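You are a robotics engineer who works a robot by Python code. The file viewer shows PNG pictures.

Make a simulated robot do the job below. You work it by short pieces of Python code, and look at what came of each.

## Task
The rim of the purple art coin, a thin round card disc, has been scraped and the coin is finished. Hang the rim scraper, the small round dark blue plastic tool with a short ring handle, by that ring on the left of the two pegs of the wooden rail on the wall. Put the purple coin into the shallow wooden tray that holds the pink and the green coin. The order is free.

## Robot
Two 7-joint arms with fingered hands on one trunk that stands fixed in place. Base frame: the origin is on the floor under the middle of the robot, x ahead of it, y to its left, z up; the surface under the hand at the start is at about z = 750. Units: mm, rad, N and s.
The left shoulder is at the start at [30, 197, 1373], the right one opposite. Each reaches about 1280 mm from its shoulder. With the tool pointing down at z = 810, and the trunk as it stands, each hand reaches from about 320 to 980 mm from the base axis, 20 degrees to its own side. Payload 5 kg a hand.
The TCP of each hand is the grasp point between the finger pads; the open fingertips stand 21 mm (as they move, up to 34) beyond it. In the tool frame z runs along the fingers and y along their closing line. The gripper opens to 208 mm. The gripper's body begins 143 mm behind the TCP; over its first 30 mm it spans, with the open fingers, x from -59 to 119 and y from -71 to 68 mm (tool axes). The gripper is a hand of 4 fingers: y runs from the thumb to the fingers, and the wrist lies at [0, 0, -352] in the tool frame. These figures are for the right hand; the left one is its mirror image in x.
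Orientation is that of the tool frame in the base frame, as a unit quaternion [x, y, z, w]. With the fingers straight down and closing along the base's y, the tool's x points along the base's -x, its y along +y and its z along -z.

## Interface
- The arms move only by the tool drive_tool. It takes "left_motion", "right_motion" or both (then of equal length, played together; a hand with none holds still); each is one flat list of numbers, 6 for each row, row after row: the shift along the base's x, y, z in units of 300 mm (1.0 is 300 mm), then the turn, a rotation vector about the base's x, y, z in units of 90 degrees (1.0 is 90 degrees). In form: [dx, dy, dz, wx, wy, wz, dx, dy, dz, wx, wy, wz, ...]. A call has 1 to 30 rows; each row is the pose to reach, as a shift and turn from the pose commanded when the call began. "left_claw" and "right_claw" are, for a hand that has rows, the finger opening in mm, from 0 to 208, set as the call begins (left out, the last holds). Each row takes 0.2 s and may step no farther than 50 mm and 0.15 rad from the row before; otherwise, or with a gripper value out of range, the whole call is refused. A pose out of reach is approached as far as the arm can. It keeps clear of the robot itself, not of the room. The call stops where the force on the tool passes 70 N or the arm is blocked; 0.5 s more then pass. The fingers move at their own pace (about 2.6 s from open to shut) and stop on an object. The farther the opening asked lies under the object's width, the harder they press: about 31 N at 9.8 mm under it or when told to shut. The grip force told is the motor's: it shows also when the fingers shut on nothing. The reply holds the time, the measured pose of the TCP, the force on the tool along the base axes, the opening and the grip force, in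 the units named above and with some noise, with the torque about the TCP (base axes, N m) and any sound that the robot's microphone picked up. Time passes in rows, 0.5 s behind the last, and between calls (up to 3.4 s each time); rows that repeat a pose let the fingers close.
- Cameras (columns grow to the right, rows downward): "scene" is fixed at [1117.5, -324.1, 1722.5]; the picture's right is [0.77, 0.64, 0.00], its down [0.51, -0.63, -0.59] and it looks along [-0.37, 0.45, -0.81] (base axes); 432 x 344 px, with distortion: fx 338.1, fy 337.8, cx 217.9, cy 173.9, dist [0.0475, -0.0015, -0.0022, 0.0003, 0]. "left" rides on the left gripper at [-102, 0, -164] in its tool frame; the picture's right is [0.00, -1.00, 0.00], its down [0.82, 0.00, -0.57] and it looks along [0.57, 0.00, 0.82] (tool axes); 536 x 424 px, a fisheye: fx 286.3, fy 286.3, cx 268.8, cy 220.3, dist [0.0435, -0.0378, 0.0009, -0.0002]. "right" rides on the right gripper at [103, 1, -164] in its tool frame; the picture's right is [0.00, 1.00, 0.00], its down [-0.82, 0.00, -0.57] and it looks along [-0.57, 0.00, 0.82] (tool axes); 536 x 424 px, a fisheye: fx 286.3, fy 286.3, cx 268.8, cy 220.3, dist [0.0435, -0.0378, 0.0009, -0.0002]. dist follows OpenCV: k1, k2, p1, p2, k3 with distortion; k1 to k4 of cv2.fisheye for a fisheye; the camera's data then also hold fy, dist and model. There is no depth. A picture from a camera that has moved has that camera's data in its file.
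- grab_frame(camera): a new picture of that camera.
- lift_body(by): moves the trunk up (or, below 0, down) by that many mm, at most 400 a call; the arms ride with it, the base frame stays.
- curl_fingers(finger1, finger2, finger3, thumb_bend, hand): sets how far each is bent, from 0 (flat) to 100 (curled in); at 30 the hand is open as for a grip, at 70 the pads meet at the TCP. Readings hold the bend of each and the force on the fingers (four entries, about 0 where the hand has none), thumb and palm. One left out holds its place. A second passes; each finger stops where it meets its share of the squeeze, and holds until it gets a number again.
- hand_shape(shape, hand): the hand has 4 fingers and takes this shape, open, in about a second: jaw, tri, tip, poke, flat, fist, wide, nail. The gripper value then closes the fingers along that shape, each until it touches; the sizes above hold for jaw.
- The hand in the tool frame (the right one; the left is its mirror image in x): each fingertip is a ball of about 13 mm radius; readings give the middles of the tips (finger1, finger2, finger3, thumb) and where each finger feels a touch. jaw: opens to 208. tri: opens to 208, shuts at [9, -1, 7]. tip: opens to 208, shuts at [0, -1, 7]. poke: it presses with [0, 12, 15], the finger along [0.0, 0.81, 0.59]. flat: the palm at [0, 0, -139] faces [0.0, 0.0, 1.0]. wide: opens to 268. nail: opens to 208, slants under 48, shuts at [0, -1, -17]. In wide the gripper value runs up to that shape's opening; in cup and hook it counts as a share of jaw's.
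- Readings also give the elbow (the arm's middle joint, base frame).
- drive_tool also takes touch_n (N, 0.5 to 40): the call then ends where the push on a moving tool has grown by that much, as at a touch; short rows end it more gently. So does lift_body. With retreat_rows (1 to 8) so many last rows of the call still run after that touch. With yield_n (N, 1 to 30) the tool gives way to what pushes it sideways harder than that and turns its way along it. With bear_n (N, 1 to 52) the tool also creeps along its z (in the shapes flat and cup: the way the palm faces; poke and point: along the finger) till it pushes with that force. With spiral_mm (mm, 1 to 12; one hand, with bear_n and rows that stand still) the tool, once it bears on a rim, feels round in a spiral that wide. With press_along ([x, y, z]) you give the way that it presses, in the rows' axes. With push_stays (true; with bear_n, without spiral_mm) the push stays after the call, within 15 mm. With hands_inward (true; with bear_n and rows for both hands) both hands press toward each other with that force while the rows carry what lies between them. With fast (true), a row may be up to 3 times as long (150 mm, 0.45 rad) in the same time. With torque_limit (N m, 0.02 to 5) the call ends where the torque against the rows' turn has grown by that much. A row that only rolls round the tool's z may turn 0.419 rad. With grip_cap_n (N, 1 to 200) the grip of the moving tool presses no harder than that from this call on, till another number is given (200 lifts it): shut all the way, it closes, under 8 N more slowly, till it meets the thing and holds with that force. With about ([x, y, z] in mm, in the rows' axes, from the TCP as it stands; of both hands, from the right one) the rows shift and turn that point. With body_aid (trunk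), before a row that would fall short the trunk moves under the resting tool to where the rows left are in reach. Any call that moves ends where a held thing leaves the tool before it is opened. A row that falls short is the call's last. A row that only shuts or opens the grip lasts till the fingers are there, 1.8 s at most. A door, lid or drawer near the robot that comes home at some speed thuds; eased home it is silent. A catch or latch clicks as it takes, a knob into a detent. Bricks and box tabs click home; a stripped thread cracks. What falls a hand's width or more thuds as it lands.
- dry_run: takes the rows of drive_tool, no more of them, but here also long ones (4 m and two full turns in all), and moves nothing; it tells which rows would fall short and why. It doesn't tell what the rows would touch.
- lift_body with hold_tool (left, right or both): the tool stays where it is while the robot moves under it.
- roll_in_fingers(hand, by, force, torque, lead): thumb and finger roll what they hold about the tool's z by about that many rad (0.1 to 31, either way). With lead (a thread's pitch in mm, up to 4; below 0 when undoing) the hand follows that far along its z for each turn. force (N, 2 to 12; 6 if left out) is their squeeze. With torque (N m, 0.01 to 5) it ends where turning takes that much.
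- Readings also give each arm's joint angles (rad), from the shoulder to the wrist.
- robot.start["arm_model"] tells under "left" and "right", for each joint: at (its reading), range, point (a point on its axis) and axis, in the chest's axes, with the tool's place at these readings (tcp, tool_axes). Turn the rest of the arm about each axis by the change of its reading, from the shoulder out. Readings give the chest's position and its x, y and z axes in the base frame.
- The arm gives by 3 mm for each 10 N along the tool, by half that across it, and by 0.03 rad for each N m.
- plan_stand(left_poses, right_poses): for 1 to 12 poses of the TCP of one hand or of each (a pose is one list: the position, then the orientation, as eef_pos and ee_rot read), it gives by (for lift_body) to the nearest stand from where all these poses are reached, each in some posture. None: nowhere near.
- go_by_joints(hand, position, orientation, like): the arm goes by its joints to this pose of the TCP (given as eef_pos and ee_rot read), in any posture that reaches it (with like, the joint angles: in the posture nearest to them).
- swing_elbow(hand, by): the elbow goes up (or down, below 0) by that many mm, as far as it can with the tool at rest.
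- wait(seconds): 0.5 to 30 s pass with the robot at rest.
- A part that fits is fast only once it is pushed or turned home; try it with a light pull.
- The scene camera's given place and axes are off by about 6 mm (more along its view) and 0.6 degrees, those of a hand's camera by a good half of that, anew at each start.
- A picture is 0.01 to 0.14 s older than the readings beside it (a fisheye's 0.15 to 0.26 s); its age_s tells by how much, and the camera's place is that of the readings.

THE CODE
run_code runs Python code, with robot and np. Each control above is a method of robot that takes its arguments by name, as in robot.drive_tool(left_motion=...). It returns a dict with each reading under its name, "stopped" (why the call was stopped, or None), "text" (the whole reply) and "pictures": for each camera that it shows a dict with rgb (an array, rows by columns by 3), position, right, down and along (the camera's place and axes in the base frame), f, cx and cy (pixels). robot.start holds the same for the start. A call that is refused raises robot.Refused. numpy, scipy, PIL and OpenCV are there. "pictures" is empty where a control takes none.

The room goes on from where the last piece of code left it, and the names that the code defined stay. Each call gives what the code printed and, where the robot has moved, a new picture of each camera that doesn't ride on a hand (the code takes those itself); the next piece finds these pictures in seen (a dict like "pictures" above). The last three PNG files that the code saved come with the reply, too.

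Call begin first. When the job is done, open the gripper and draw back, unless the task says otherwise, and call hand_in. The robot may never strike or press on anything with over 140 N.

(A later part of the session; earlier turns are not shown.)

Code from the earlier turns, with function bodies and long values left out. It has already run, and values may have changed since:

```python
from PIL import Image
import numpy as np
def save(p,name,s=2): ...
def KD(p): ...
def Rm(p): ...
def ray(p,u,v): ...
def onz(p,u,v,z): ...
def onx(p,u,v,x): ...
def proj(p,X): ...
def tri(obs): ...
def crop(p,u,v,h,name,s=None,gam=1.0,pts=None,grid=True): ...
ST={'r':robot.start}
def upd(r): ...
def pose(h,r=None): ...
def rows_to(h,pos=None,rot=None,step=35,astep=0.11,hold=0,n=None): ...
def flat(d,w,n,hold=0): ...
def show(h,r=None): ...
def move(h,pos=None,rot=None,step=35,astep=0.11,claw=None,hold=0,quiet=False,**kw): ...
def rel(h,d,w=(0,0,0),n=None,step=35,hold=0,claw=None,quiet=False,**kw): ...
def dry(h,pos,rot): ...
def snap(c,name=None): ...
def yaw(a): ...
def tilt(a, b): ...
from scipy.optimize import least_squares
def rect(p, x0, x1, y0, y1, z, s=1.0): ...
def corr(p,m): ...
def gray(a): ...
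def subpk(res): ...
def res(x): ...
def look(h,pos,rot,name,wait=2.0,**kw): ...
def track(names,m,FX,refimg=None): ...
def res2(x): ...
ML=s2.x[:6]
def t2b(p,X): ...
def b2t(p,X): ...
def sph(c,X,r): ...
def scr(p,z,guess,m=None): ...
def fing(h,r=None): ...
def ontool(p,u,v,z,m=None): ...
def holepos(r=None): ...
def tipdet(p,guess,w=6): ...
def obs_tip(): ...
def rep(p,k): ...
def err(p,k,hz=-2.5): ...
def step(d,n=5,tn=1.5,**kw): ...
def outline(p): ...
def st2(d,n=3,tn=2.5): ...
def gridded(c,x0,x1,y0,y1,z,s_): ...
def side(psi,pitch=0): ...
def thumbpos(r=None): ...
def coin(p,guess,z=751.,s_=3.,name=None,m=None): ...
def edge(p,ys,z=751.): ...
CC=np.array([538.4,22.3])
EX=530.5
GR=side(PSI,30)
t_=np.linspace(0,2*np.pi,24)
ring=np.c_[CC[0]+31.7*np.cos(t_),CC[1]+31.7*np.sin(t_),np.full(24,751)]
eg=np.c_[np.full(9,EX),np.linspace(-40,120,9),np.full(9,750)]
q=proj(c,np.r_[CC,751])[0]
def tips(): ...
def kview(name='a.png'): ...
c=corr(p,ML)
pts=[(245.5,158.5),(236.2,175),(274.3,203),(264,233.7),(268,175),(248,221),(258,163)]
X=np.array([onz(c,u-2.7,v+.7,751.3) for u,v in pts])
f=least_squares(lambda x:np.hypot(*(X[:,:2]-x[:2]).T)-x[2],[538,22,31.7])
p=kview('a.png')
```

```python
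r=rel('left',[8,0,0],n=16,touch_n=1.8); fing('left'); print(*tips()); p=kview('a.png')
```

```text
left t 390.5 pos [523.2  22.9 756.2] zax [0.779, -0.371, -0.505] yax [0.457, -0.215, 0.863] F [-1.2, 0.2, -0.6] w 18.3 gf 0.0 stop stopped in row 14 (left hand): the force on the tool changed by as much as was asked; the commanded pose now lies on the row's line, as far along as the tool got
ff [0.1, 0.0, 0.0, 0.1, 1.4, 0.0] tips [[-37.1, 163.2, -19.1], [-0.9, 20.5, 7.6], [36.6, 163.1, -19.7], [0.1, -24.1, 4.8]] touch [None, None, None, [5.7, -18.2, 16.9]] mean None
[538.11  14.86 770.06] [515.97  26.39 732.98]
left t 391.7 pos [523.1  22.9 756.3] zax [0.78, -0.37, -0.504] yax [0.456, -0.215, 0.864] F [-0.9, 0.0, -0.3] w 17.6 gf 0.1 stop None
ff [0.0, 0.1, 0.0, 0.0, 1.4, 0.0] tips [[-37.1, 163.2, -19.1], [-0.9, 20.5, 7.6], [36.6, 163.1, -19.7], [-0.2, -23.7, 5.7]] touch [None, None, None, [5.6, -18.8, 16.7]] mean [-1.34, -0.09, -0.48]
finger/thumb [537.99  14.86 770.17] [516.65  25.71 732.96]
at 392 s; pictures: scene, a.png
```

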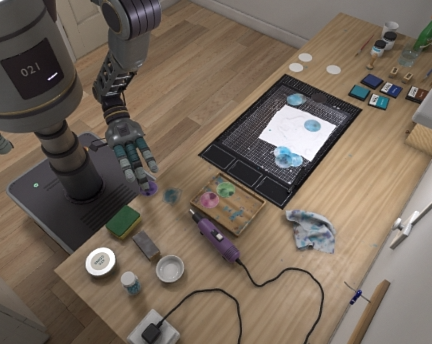

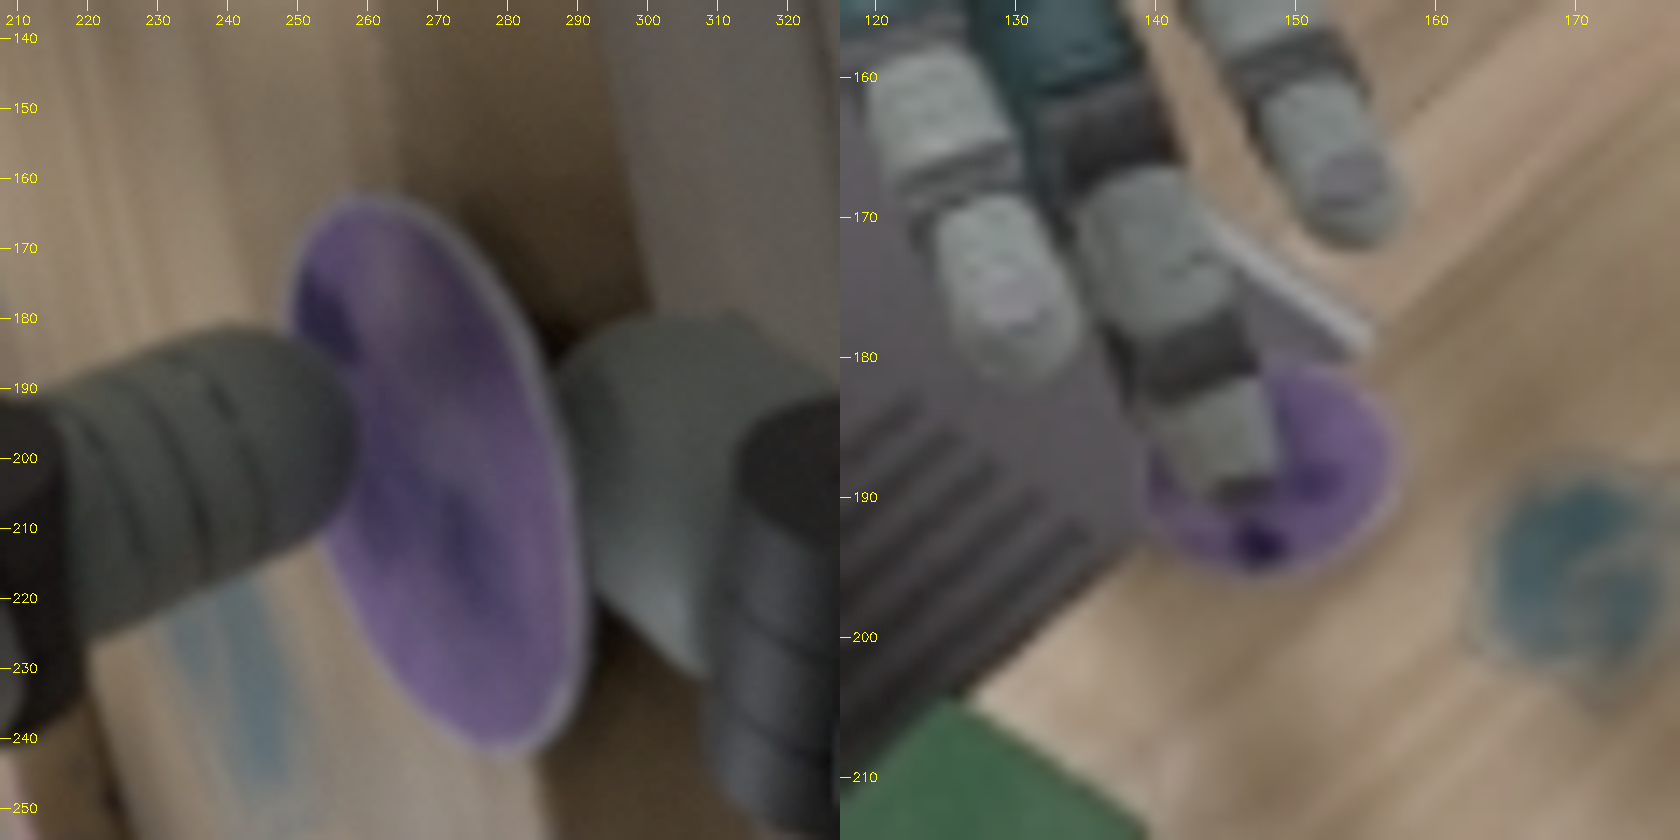

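```python
rel('left',[-6,0,-0.5],n=6); upd(robot.wait(seconds=.8)); print(*tips())
r=rel('left',[0,0,0],n=10,claw=0,grip_cap_n=6); fing('left'); p=kview('a.png')
```

```text
left t 393.2 pos [516.5  22.4 755.1] zax [0.78, -0.37, -0.504] yax [0.456, -0.215, 0.864] F [-0.4, 0.4, 0.6] w 18.0 gf 0.0 stop None
[531.49  14.36 769.07] [510.15  25.21 731.86]
left t 397.0 pos [516.   22.4 755.5] zax [0.781, -0.371, -0.502] yax [0.455, -0.213, 0.865] F [-1.8, -0.6, 1.0] w 4.0 gf 5.7 stop None
ff [0.1, 5.0, 0.0, 0.0, 5.8, 0.0] tips [[-36.3, 126.0, 5.2], [0.8, 13.1, 7.9], [36.6, 124.1, 6.2], [0.8, -16.4, 5.0]] touch [None, [-0.3, 4.0, 12.5], None, [4.8, -12.4, 7.9]] mean [-1.44, -0.11, 0.45]
left t 398.2 pos [516.   22.4 755.5] zax [0.781, -0.371, -0.502] yax [0.455, -0.213, 0.865] F [-2.2, -0.5, 0.4] w 4.0 gf 5.5 stop None
ff [0.1, 5.0, 0.0, 0.0, 5.8, 0.0] tips [[-36.3, 126.0, 5.2], [0.8, 13.1, 7.9], [36.6, 124.1, 6.2], [0.8, -16.4, 5.0]] touch [None, [-1.0, 4.0, 12.8], None, [4.2, -11.6, 7.2]] mean [-2.02, -0.29, 0.86]
finger/thumb [528.47  17.4  762.86] [512.79  24.76 738.81]
at 398 s; pictures: scene, a.png
```

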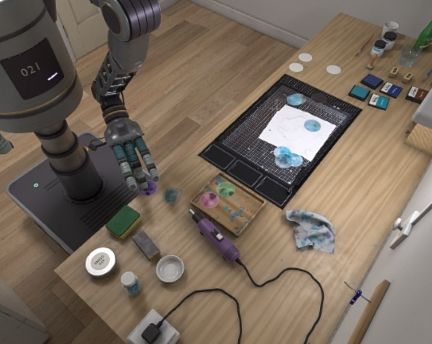

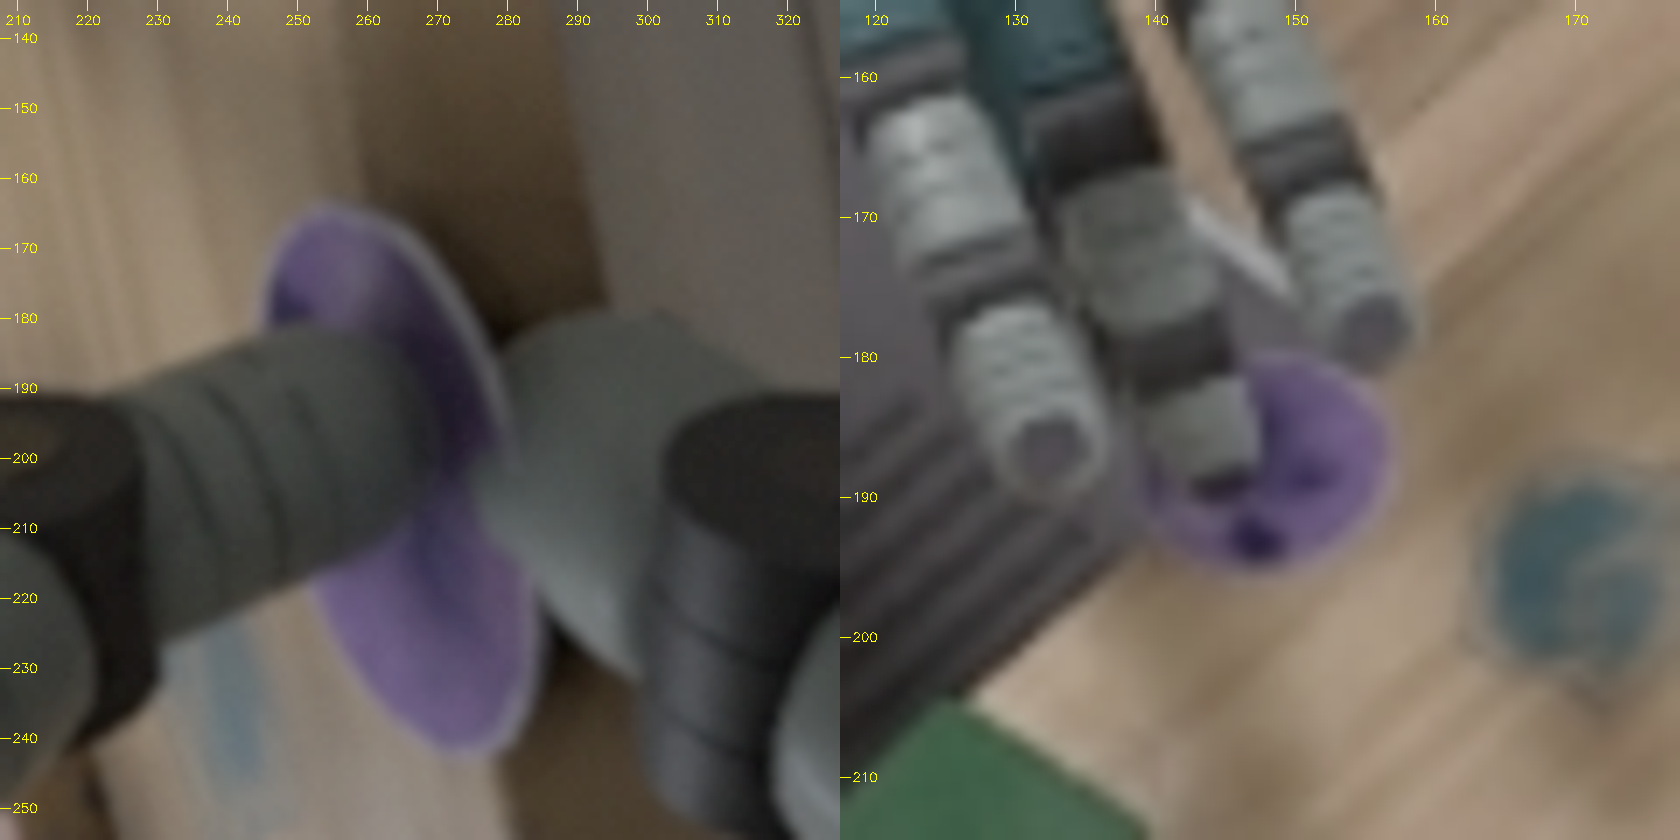

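```python
rel('left',[-1.5,0,2],n=3,touch_n=5); fing('left')
rel('left',[0,0,12],n=10,touch_n=5); fing('left'); p=kview('a.png')
```

```text
left t 399.3 pos [514.9  21.9 757.2] zax [0.781, -0.371, -0.502] yax [0.453, -0.216, 0.865] F [-0.2, -0.3, 1.1] w 1.3 gf 2.9 stop None
ff [0.0, 2.1, 0.0, 0.1, 1.4, 0.0] tips [[-37.0, 136.6, -0.4], [0.8, 13.1, 7.9], [37.3, 137.6, -0.4], [0.3, -16.6, 5.4]] touch [None, [-0.1, 3.5, 13.9], None, [0.6, -7.0, -1.6]] mean None
left t 401.6 pos [515.5  23.6 769.5] zax [0.781, -0.37, -0.503] yax [0.454, -0.217, 0.864] F [0.1, 0.7, 0.2] w 1.3 gf 3.1 stop None
ff [0.0, 0.8, 0.0, 0.0, 0.6, 0.0] tips [[-36.8, 145.3, -5.3], [0.0, 11.1, 7.9], [37.8, 145.0, -5.7], [-0.4, -14.9, 4.9]] touch [None, [-0.7, 0.1, 10.6], None, [0.0, -3.9, 2.0]] mean None
left t 402.8 pos [514.   22.4 767.9] zax [0.781, -0.37, -0.503] yax [0.454, -0.217, 0.864] F [-0.1, -0.3, 0.3] w 1.2 gf 3.1 stop None
ff [0.0, 0.9, 0.0, 0.0, 0.8, 0.0] tips [[-36.8, 145.3, -5.3], [0.0, 11.1, 7.9], [37.8, 145.0, -5.7], [-0.4, -14.9, 4.9]] touch [None, [0.1, 0.4, 9.5], None, [-0.1, -4.7, 1.3]] mean [0.11, -0.03, 0.19]
finger/thumb [525.21  17.07 773.52] [510.89  23.46 752.56]
at 403 s; pictures: scene, a.png
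```

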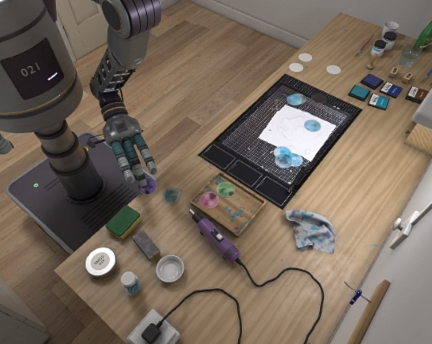

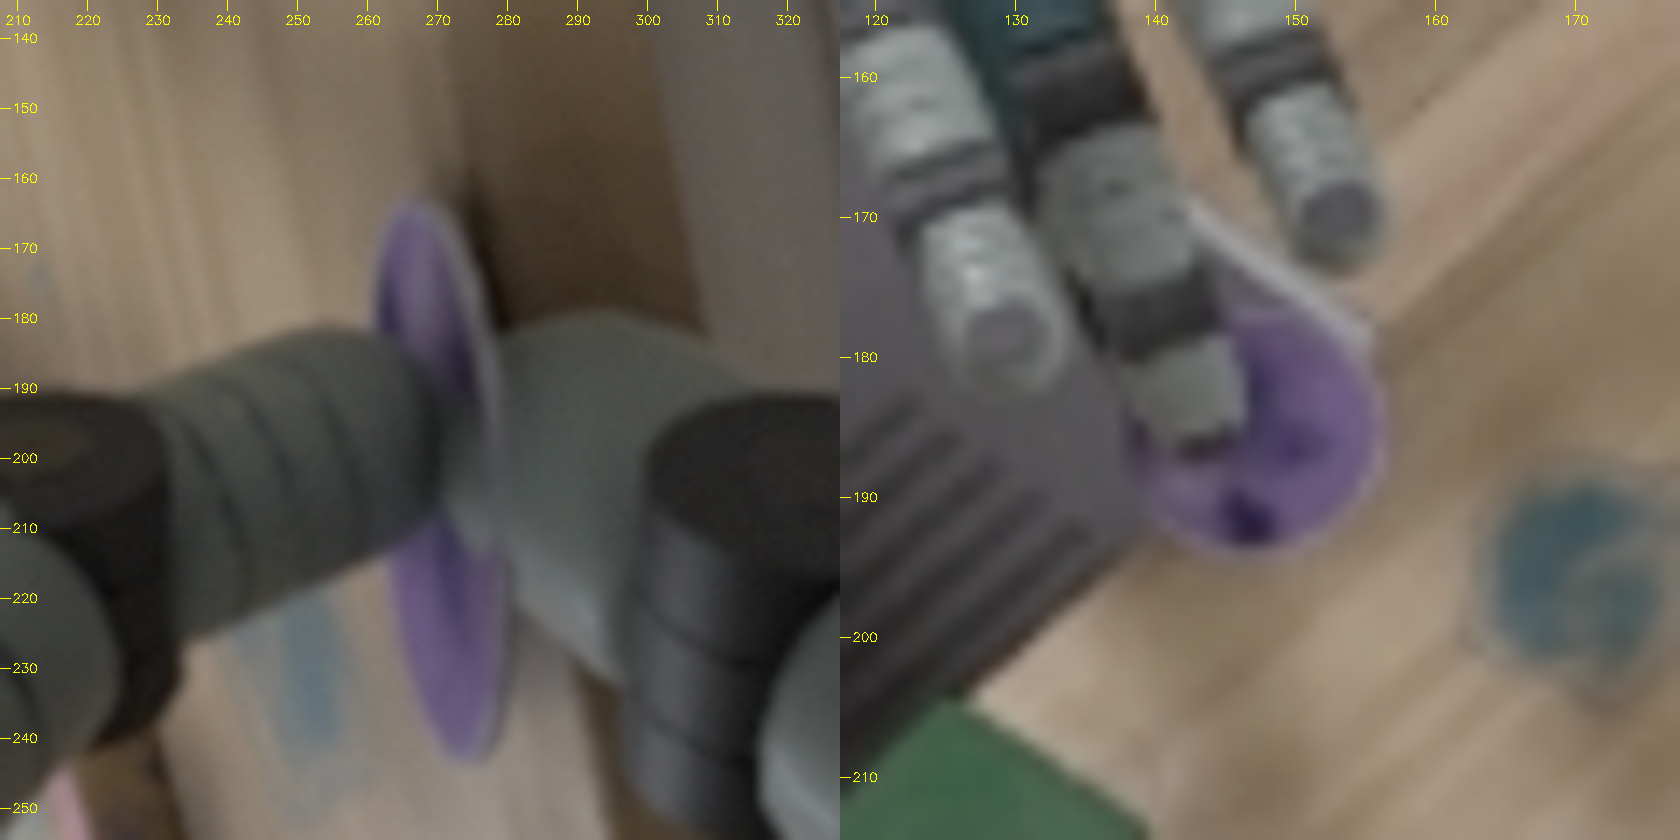

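```python
r=rel('left',[0,0,0],n=8,grip_cap_n=12); fing('left'); p=kview('a.png')
```

```text
left t 404.5 pos [514.1  22.2 768.3] zax [0.781, -0.37, -0.503] yax [0.454, -0.217, 0.864] F [0.7, 0.4, 0.4] w 0.2 gf 5.3 stop None
ff [0.1, 3.3, 0.0, 0.0, 2.8, 0.1] tips [[-35.7, 128.3, 4.1], [0.1, 9.4, 7.8], [36.3, 128.4, 3.5], [0.4, -14.4, 5.7]] touch [None, [-0.2, -0.3, 10.0], None, [0.0, -4.0, 3.2]] mean [0.08, 0.03, 0.41]
left t 405.7 pos [514.1  22.2 768.3] zax [0.781, -0.37, -0.503] yax [0.454, -0.217, 0.864] F [0.0, 0.3, 0.0] w 0.2 gf 5.5 stop None
ff [0.0, 3.4, 0.1, 0.0, 2.8, 0.1] tips [[-35.7, 128.3, 4.1], [0.1, 9.4, 7.8], [36.3, 128.4, 3.5], [0.4, -14.4, 5.7]] touch [None, [0.2, -1.2, 9.8], None, [0.4, -3.6, 3.4]] mean [0.15, 0.01, 0.39]
finger/thumb [524.5   17.37 772.5 ] [512.19  23.58 752.99]
at 406 s; pictures: scene, a.png
```

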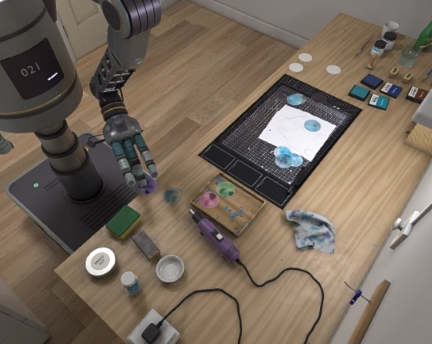

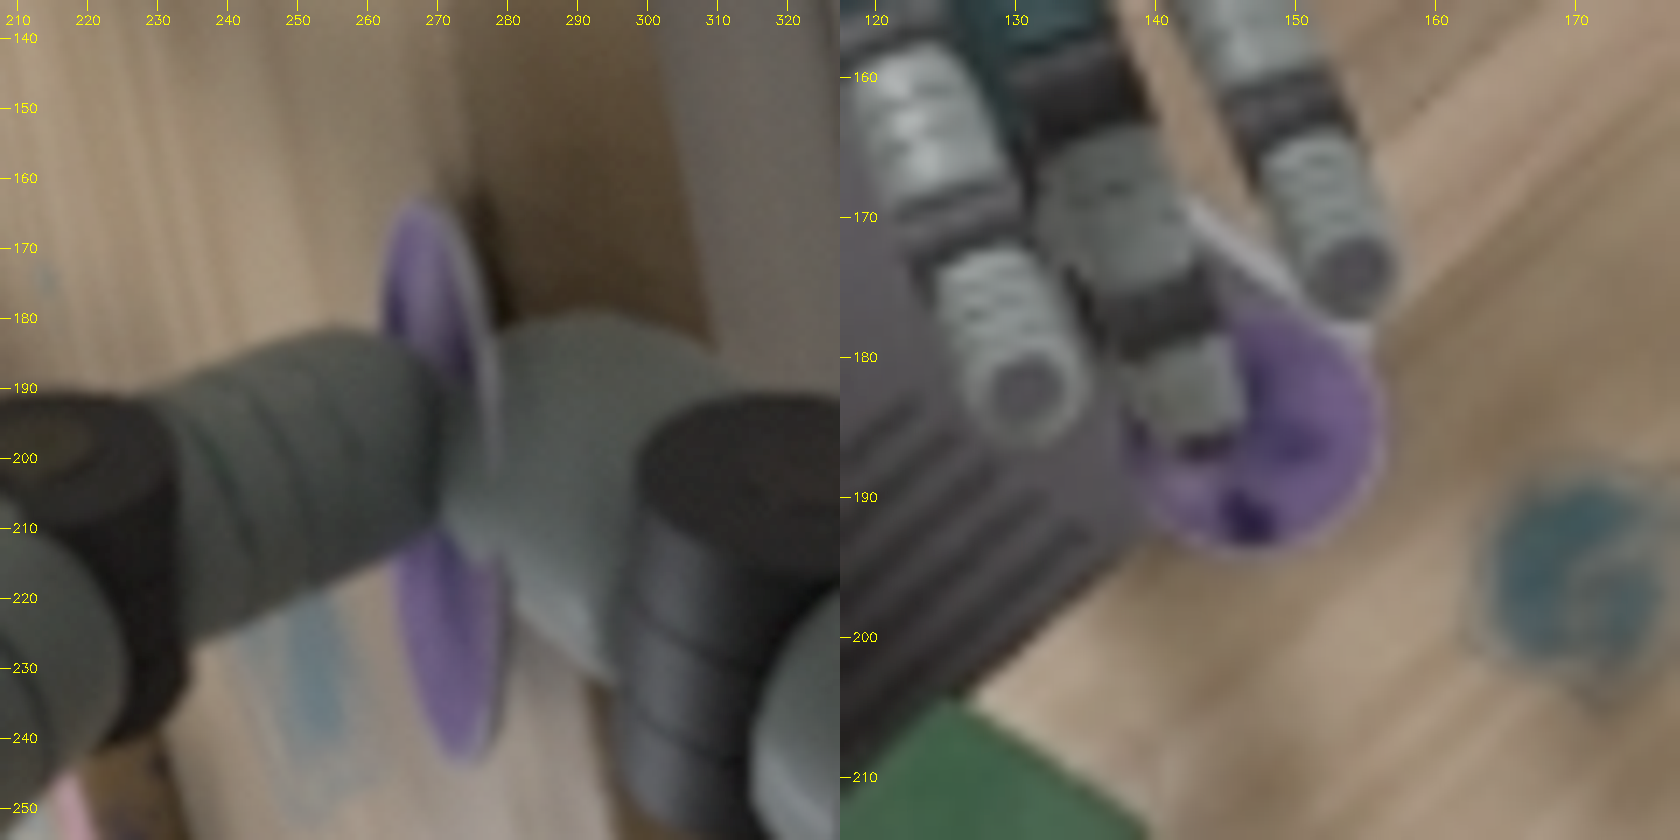

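```python
rel('left',[0,0,18],n=10); fing('left')
if ST['r']['left_finger forces'][1]>1:
    rel('left',[25,0,30],n=10); fing('left')
    rel('left',[50,15,25],n=10)
p=kview('a.png'); save(p,'b.png')
```

```text
left t 408.2 pos [514.1  23.6 786.8] zax [0.781, -0.37, -0.503] yax [0.454, -0.217, 0.864] F [0.7, 0.8, -0.4] w 0.2 gf 5.2 stop None
ff [0.0, 2.5, 0.0, 0.0, 2.7, 0.0] tips [[-35.7, 128.3, 4.1], [0.1, 9.4, 7.8], [36.3, 128.4, 3.5], [0.4, -12.8, 4.5]] touch [None, [-1.0, -1.6, 7.3], None, [-0.4, -2.7, 4.6]] mean None
left t 410.6 pos [539.8  22.2 818.3] zax [0.78, -0.37, -0.504] yax [0.456, -0.215, 0.864] F [-0.2, -0.7, 0.7] w 0.2 gf 5.5 stop None
ff [0.0, 2.5, 0.0, 0.0, 2.6, 0.0] tips [[-35.7, 128.3, 4.1], [0.1, 9.4, 7.8], [36.3, 128.4, 3.5], [0.4, -12.8, 4.5]] touch [None, [0.7, -0.9, 6.3], None, [0.4, -1.9, 5.1]] mean None
left t 413.1 pos [590.   37.4 842.5] zax [0.78, -0.371, -0.504] yax [0.455, -0.217, 0.864] F [0.6, -0.4, 1.1] w 0.2 gf 5.7 stop None
left t 414.3 pos [590.   37.1 842.1] zax [0.781, -0.37, -0.503] yax [0.454, -0.217, 0.864] F [-0.2, -0.1, 0.3] w 0.2 gf 5.5 stop None
ff [0.0, 3.2, 0.1, 0.1, 3.4, 0.0] tips [[-37.2, 127.9, 3.8], [-0.1, 8.9, 8.0], [37.6, 127.7, 4.1], [0.4, -12.8, 4.5]] touch [None, [0.2, -1.5, 6.6], None, [0.1, -3.0, 5.2]] mean [-0.18, -0.07, -0.15]
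finger/thumb [600.25  32.12 845.77] [587.88  38.57 828.77]
at 414 s; pictures: scene, a.png, b.png
```

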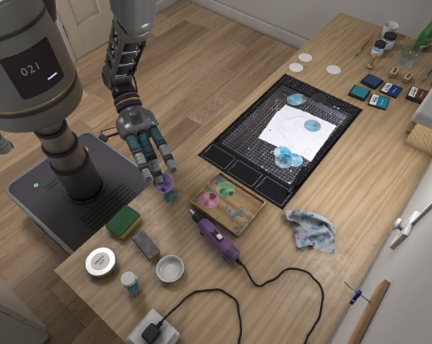

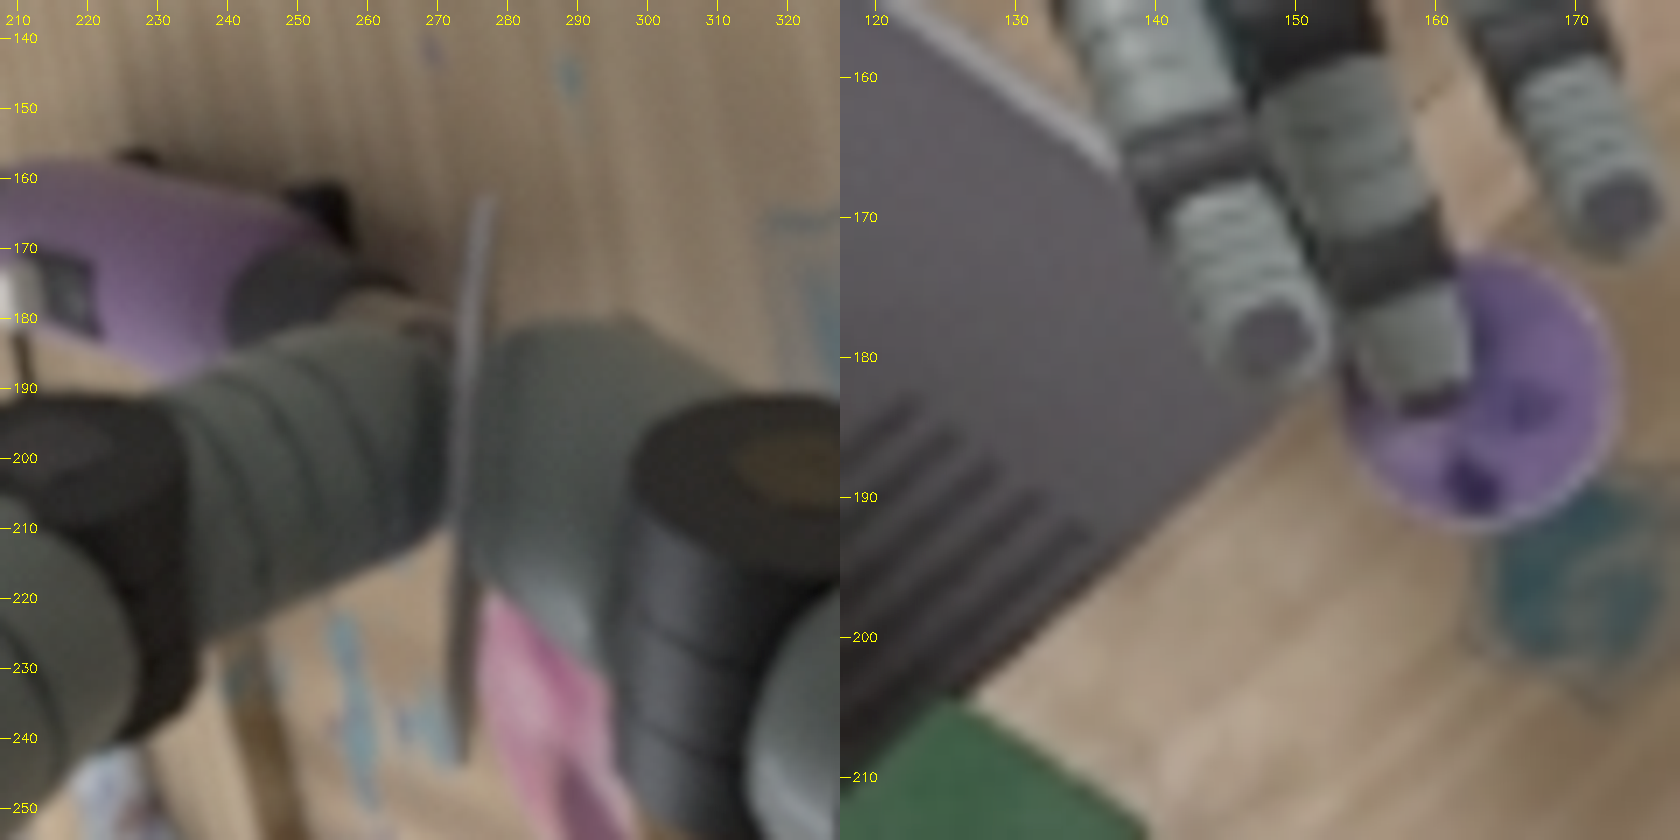

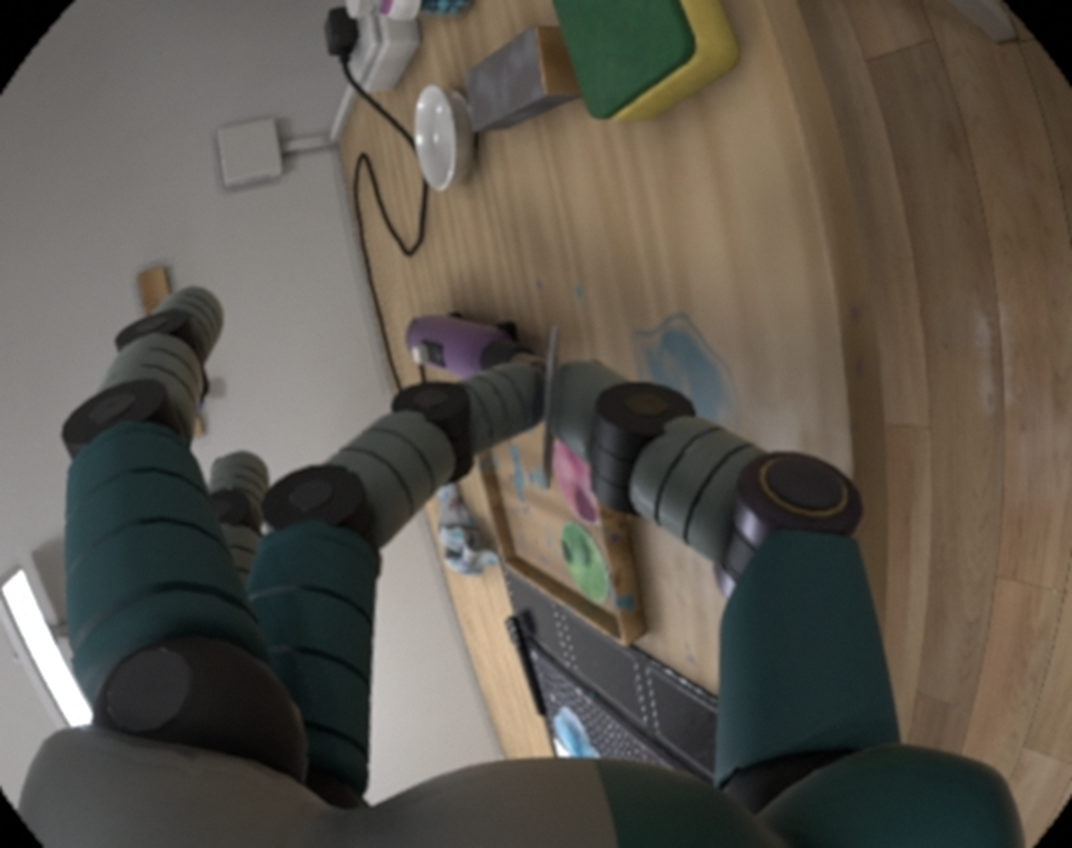

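```python
c=corr(p,ML); Q=p['R']; o=b2t(p,c['position'])
d1=Q.inv().apply(ray(c,277-2.7,162.5+.7)[1]); d2=Q.inv().apply(ray(c,273.3-2.7,244+.7)[1])
half=np.arccos(d1@d2)/2; m_=(d1+d2)/np.linalg.norm(d1+d2); CT=o+m_*31.7/np.sin(half); print('coin centre in tool',CT, 'normal',np.cross(d1,d2)/np.linalg.norm(np.cross(d1,d2)))
PL=side(-25,45); NT=np.array([0,np.cos(.1),np.sin(.1)])
def lowrim(pos,Q):
    n=Q.apply(NT); dn=np.array([0,0,-1.])+n*n[2]; dn/=np.linalg.norm(dn); return pos+Q.apply(CT)+31.7*dn
tg=np.array([866,124,754.])-lowrim(np.zeros(3),PL); print(tg)
dry('left',tg+[0,0,50],PL)
move('left',[700,120,870],side(-25,38),step=14,astep=.03); fing('left')
move('left',tg+[0,0,45],PL,step=12,astep=.03); fing('left')
move('left',tg+[0,0,22],PL,step=5); 
def pview(name='a.png'):
    upd(robot.wait(seconds=1.2)); p=snap('left'); show('left'); fing('left'); print('finger/thumb',*tips(),'lowrim',lowrim(*pose('left')))
    s_=snap('scene')
    a=crop(p,275,205,84,None,s=5,gam=.8); b=crop(s_,228,203,42,None,s=10,gam=.8)
    Image.fromarray(np.hstack([a,b])).save(name); return p
p=pview(); save(p,'b.png')
```

```text
coin centre in tool [11.98 -2.56 22.26] normal [-0.03  1.    0.04]
[830.13 127.51 796.09]
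every row is in reach
left fingertips at the last pose, as now bent (base frame): [[899.0, 55.0, 934.0], [841.0, 123.0, 847.0], [930.0, 122.0, 935.0], [825.0, 130.0, 834.0]]
left t 417.0 pos [699.8 120.6 869.8] zax [0.717, -0.333, -0.612] yax [0.554, -0.259, 0.791] F [-1.0, -0.4, -0.9] w 0.2 gf 5.4 stop None
ff [0.0, 3.9, 0.0, 0.0, 4.0, 0.0] tips [[-37.2, 127.9, 3.8], [-0.1, 8.9, 8.0], [36.4, 127.9, 5.0], [0.0, -13.1, 4.7]] touch [None, [-0.4, -2.4, 7.5], None, [0.0, -3.2, 6.1]] mean None
left t 420.4 pos [830.1 125.9 840.5] zax [0.641, -0.297, -0.708] yax [0.642, -0.299, 0.706] F [-0.5, 0.1, 0.7] w 0.2 gf 5.7 stop None
ff [0.0, 4.2, 0.0, 0.0, 4.2, 0.0] tips [[-37.2, 128.7, 4.1], [-0.1, 8.9, 8.0], [37.4, 127.3, 3.9], [0.0, -13.1, 4.7]] touch [None, [-0.3, -1.6, 6.9], None, [-0.1, -2.4, 6.3]] mean None
left t 422.3 pos [829.5 127.7 817.2] zax [0.641, -0.297, -0.708] yax [0.642, -0.299, 0.706] F [1.0, -0.3, -0.4] w 0.2 gf 5.3 stop None
left t 423.5 pos [831.1 128.6 816.9] zax [0.641, -0.297, -0.708] yax [0.642, -0.299, 0.706] F [-0.1, -0.2, 0.7] w 0.2 gf 5.8 stop None
ff [0.1, 4.3, 0.0, 0.1, 4.1, 0.0] tips [[-37.2, 128.7, 4.1], [-0.1, 8.9, 8.0], [37.4, 127.3, 3.9], [0.0, -13.1, 4.7]] touch [None, [-0.1, -1.4, 6.7], None, [0.4, -3.2, 6.3]] mean [-0.19, 0.04, -0.09]
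finger/thumb [841.9  123.48 817.53] [825.71 131.12 804.32] lowrim [866.94 125.17 774.79]
at 424 s; pictures: scene, a.png, b.png
```

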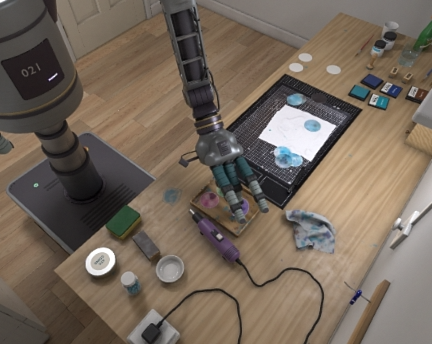

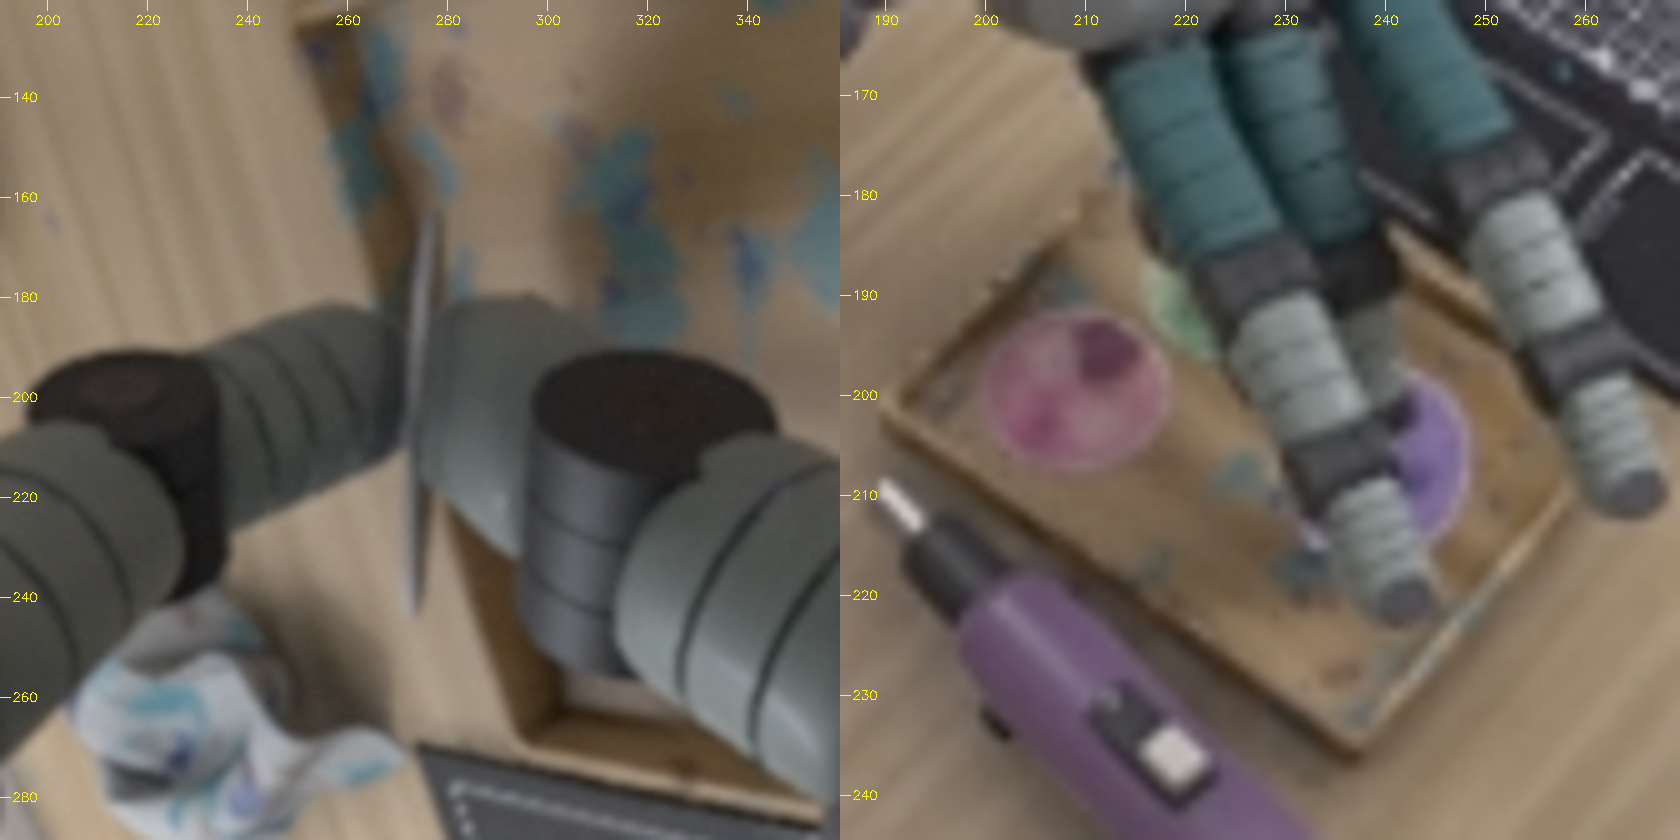

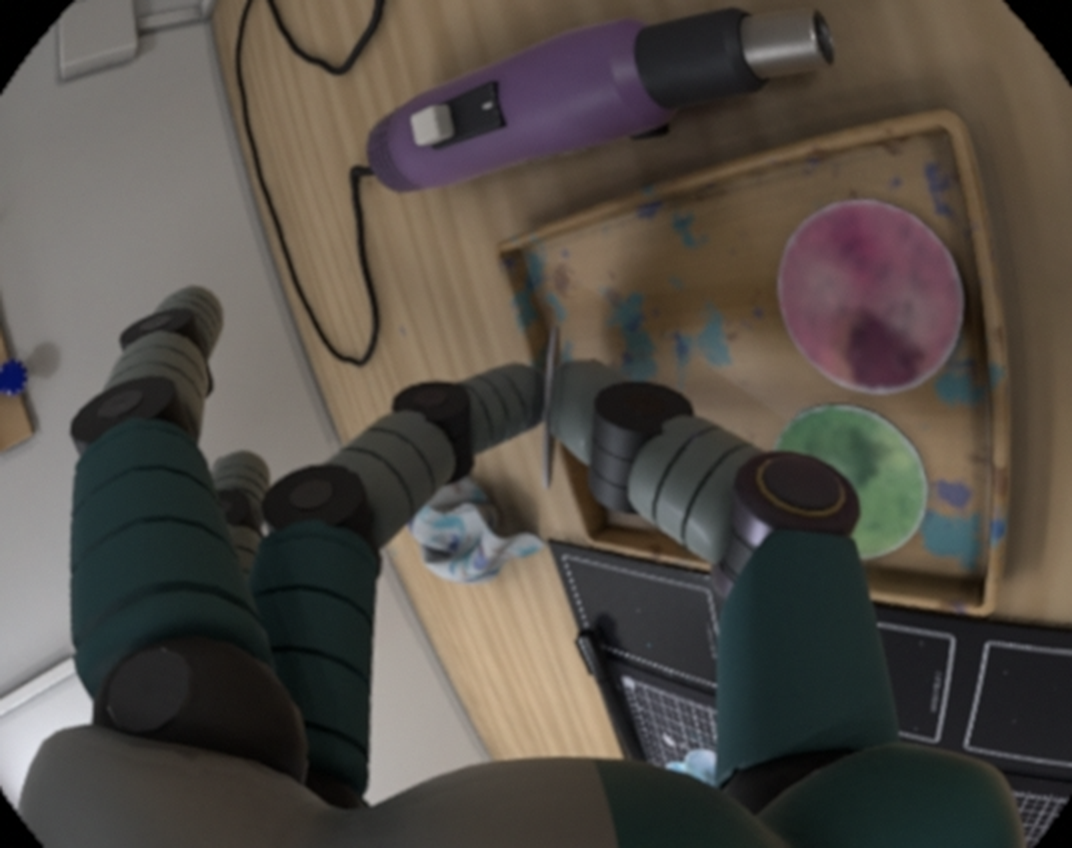

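```python
rel('left',[-2,0,-17],n=10,touch_n=2); p=pview('a.png')
rel('left',[0,0,-6],n=6,touch_n=2); p=pview('b.png')
```

```text
left t 426.0 pos [827.9 129.9 801.6] zax [0.641, -0.297, -0.708] yax [0.642, -0.299, 0.706] F [0.1, -0.2, -0.5] w 0.2 gf 5.4 stop None
left t 427.2 pos [828.  130.  801.8] zax [0.641, -0.297, -0.708] yax [0.642, -0.299, 0.706] F [0.0, 0.2, 0.1] w 0.2 gf 4.8 stop None
ff [0.1, 4.2, 0.1, 0.1, 4.2, 0.0] tips [[-37.1, 128.2, 4.0], [0.5, 10.3, 7.2], [36.6, 129.4, 3.9], [0.0, -13.1, 4.7]] touch [None, [-0.3, -1.7, 7.2], None, [0.1, -3.1, 5.3]] mean [0.17, 0.3, 0.0]
finger/thumb [839.44 125.24 803.98] [822.61 132.52 789.22] lowrim [863.84 126.57 759.69]
left t 428.7 pos [829.3 128.8 798. ] zax [0.641, -0.297, -0.708] yax [0.642, -0.299, 0.706] F [0.5, -0.6, -0.7] w 0.2 gf 5.7 stop None
left t 429.9 pos [829.1 128.9 798. ] zax [0.641, -0.297, -0.708] yax [0.642, -0.299, 0.706] F [0.0, -0.5, -0.4] w 0.2 gf 5.1 stop None
ff [0.1, 4.2, 0.1, 0.0, 4.2, 0.0] tips [[-37.1, 128.2, 4.0], [0.5, 10.3, 7.2], [36.6, 129.4, 3.9], [0.0, -13.1, 4.7]] touch [None, [-0.2, -1.1, 6.7], None, [0.0, -3.1, 6.4]] mean [0.17, -0.08, -0.05]
finger/thumb [840.54 124.14 800.18] [823.71 131.42 785.42] lowrim [864.94 125.47 755.89]
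at 430 s; pictures: scene, a.png, b.png
```

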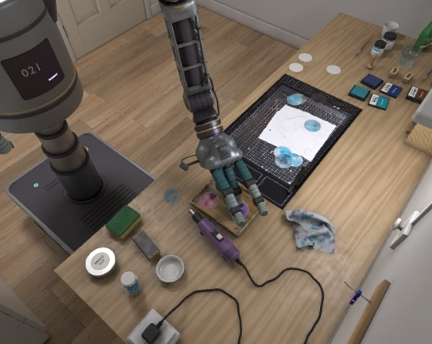

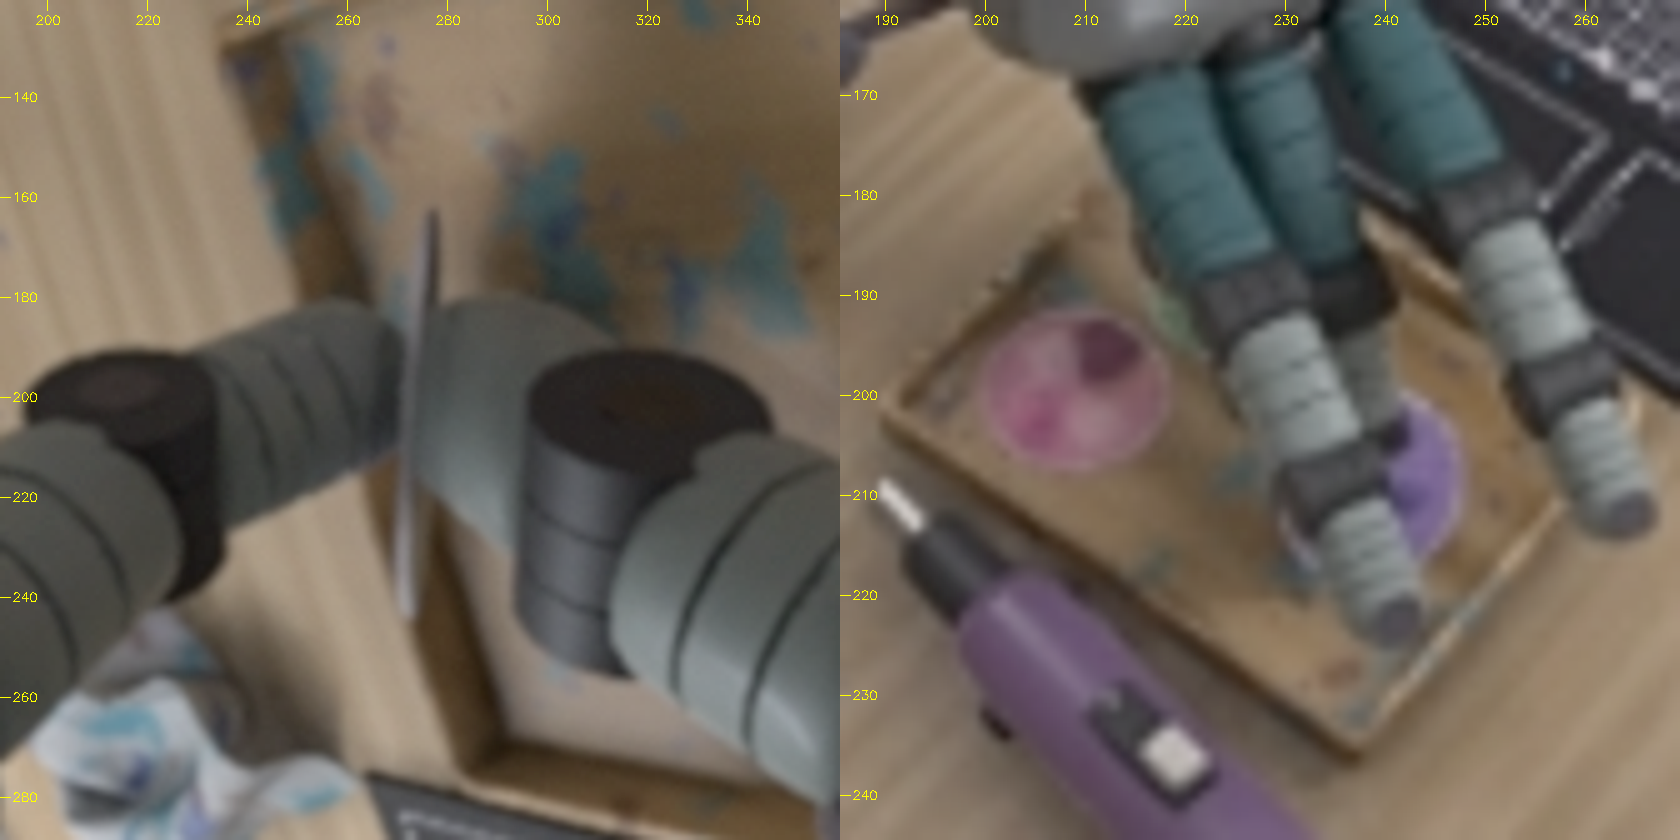

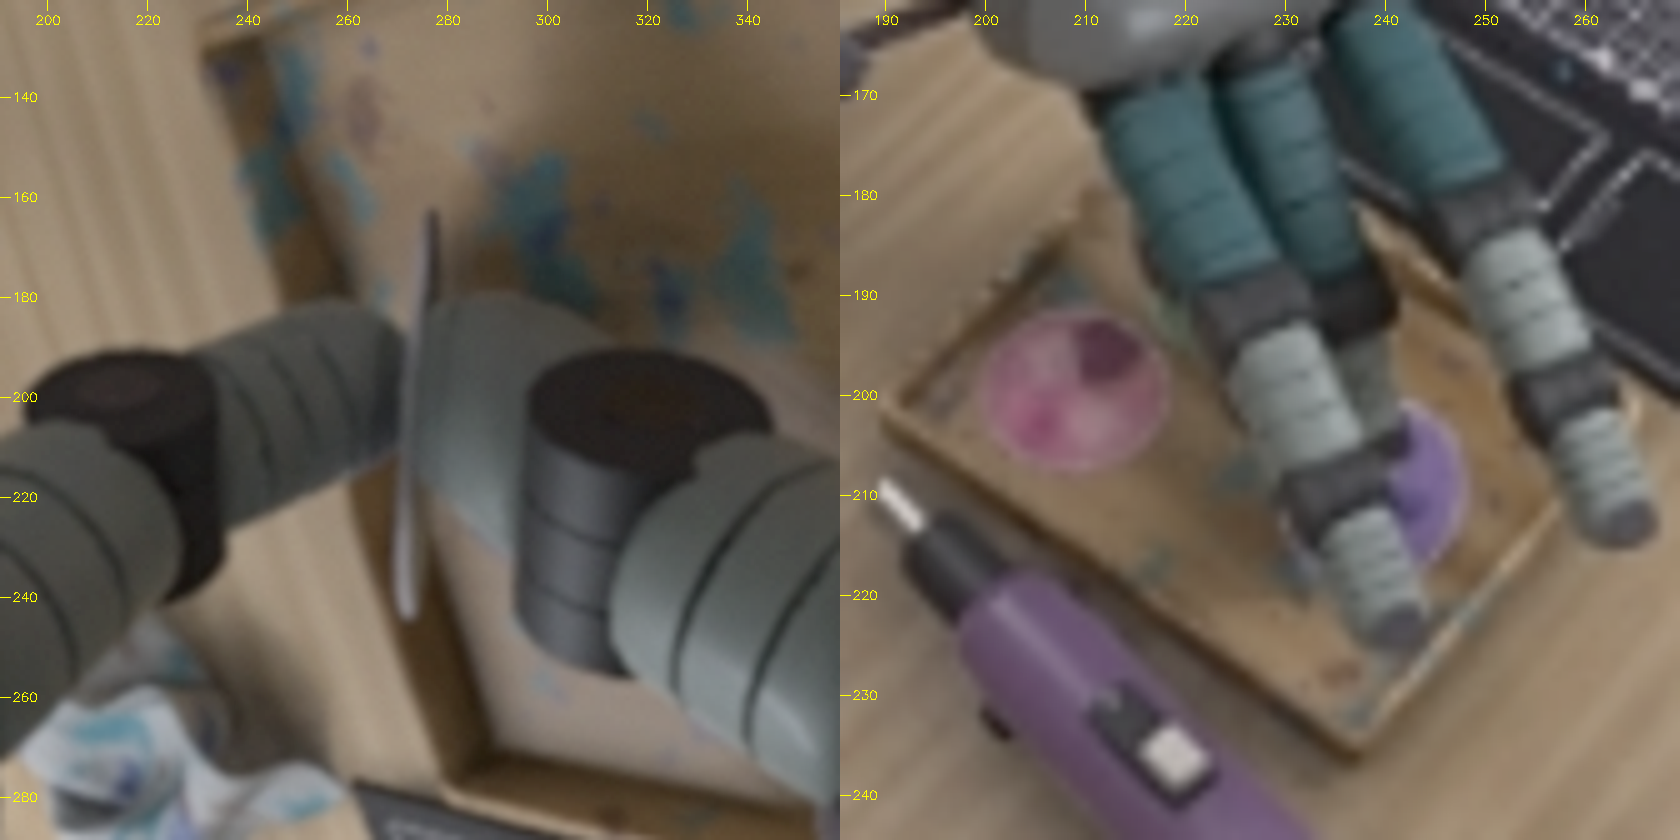

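```python
rel('left',[-1,0,-5],n=6,touch_n=2); p=pview('a.png')
```

```text
left t 431.5 pos [828.2 130.5 791.1] zax [0.641, -0.297, -0.708] yax [0.642, -0.299, 0.706] F [-0.5, -0.2, 0.7] w 0.2 gf 5.3 stop None
left t 432.7 pos [828.1 130.6 791.2] zax [0.641, -0.297, -0.708] yax [0.642, -0.299, 0.706] F [-0.2, 0.0, 1.2] w 0.2 gf 5.5 stop None
ff [0.0, 4.5, 0.1, 0.1, 4.2, 0.0] tips [[-37.1, 128.2, 4.0], [0.5, 10.3, 7.2], [36.6, 129.4, 3.9], [0.0, -13.1, 4.7]] touch [None, [-0.4, -0.8, 7.9], None, [-0.5, -3.4, 4.6]] mean [-0.27, 0.06, 1.11]
finger/thumb [839.54 125.84 793.38] [822.71 133.12 778.62] lowrim [863.94 127.17 749.09]
at 433 s; pictures: scene, a.png
```

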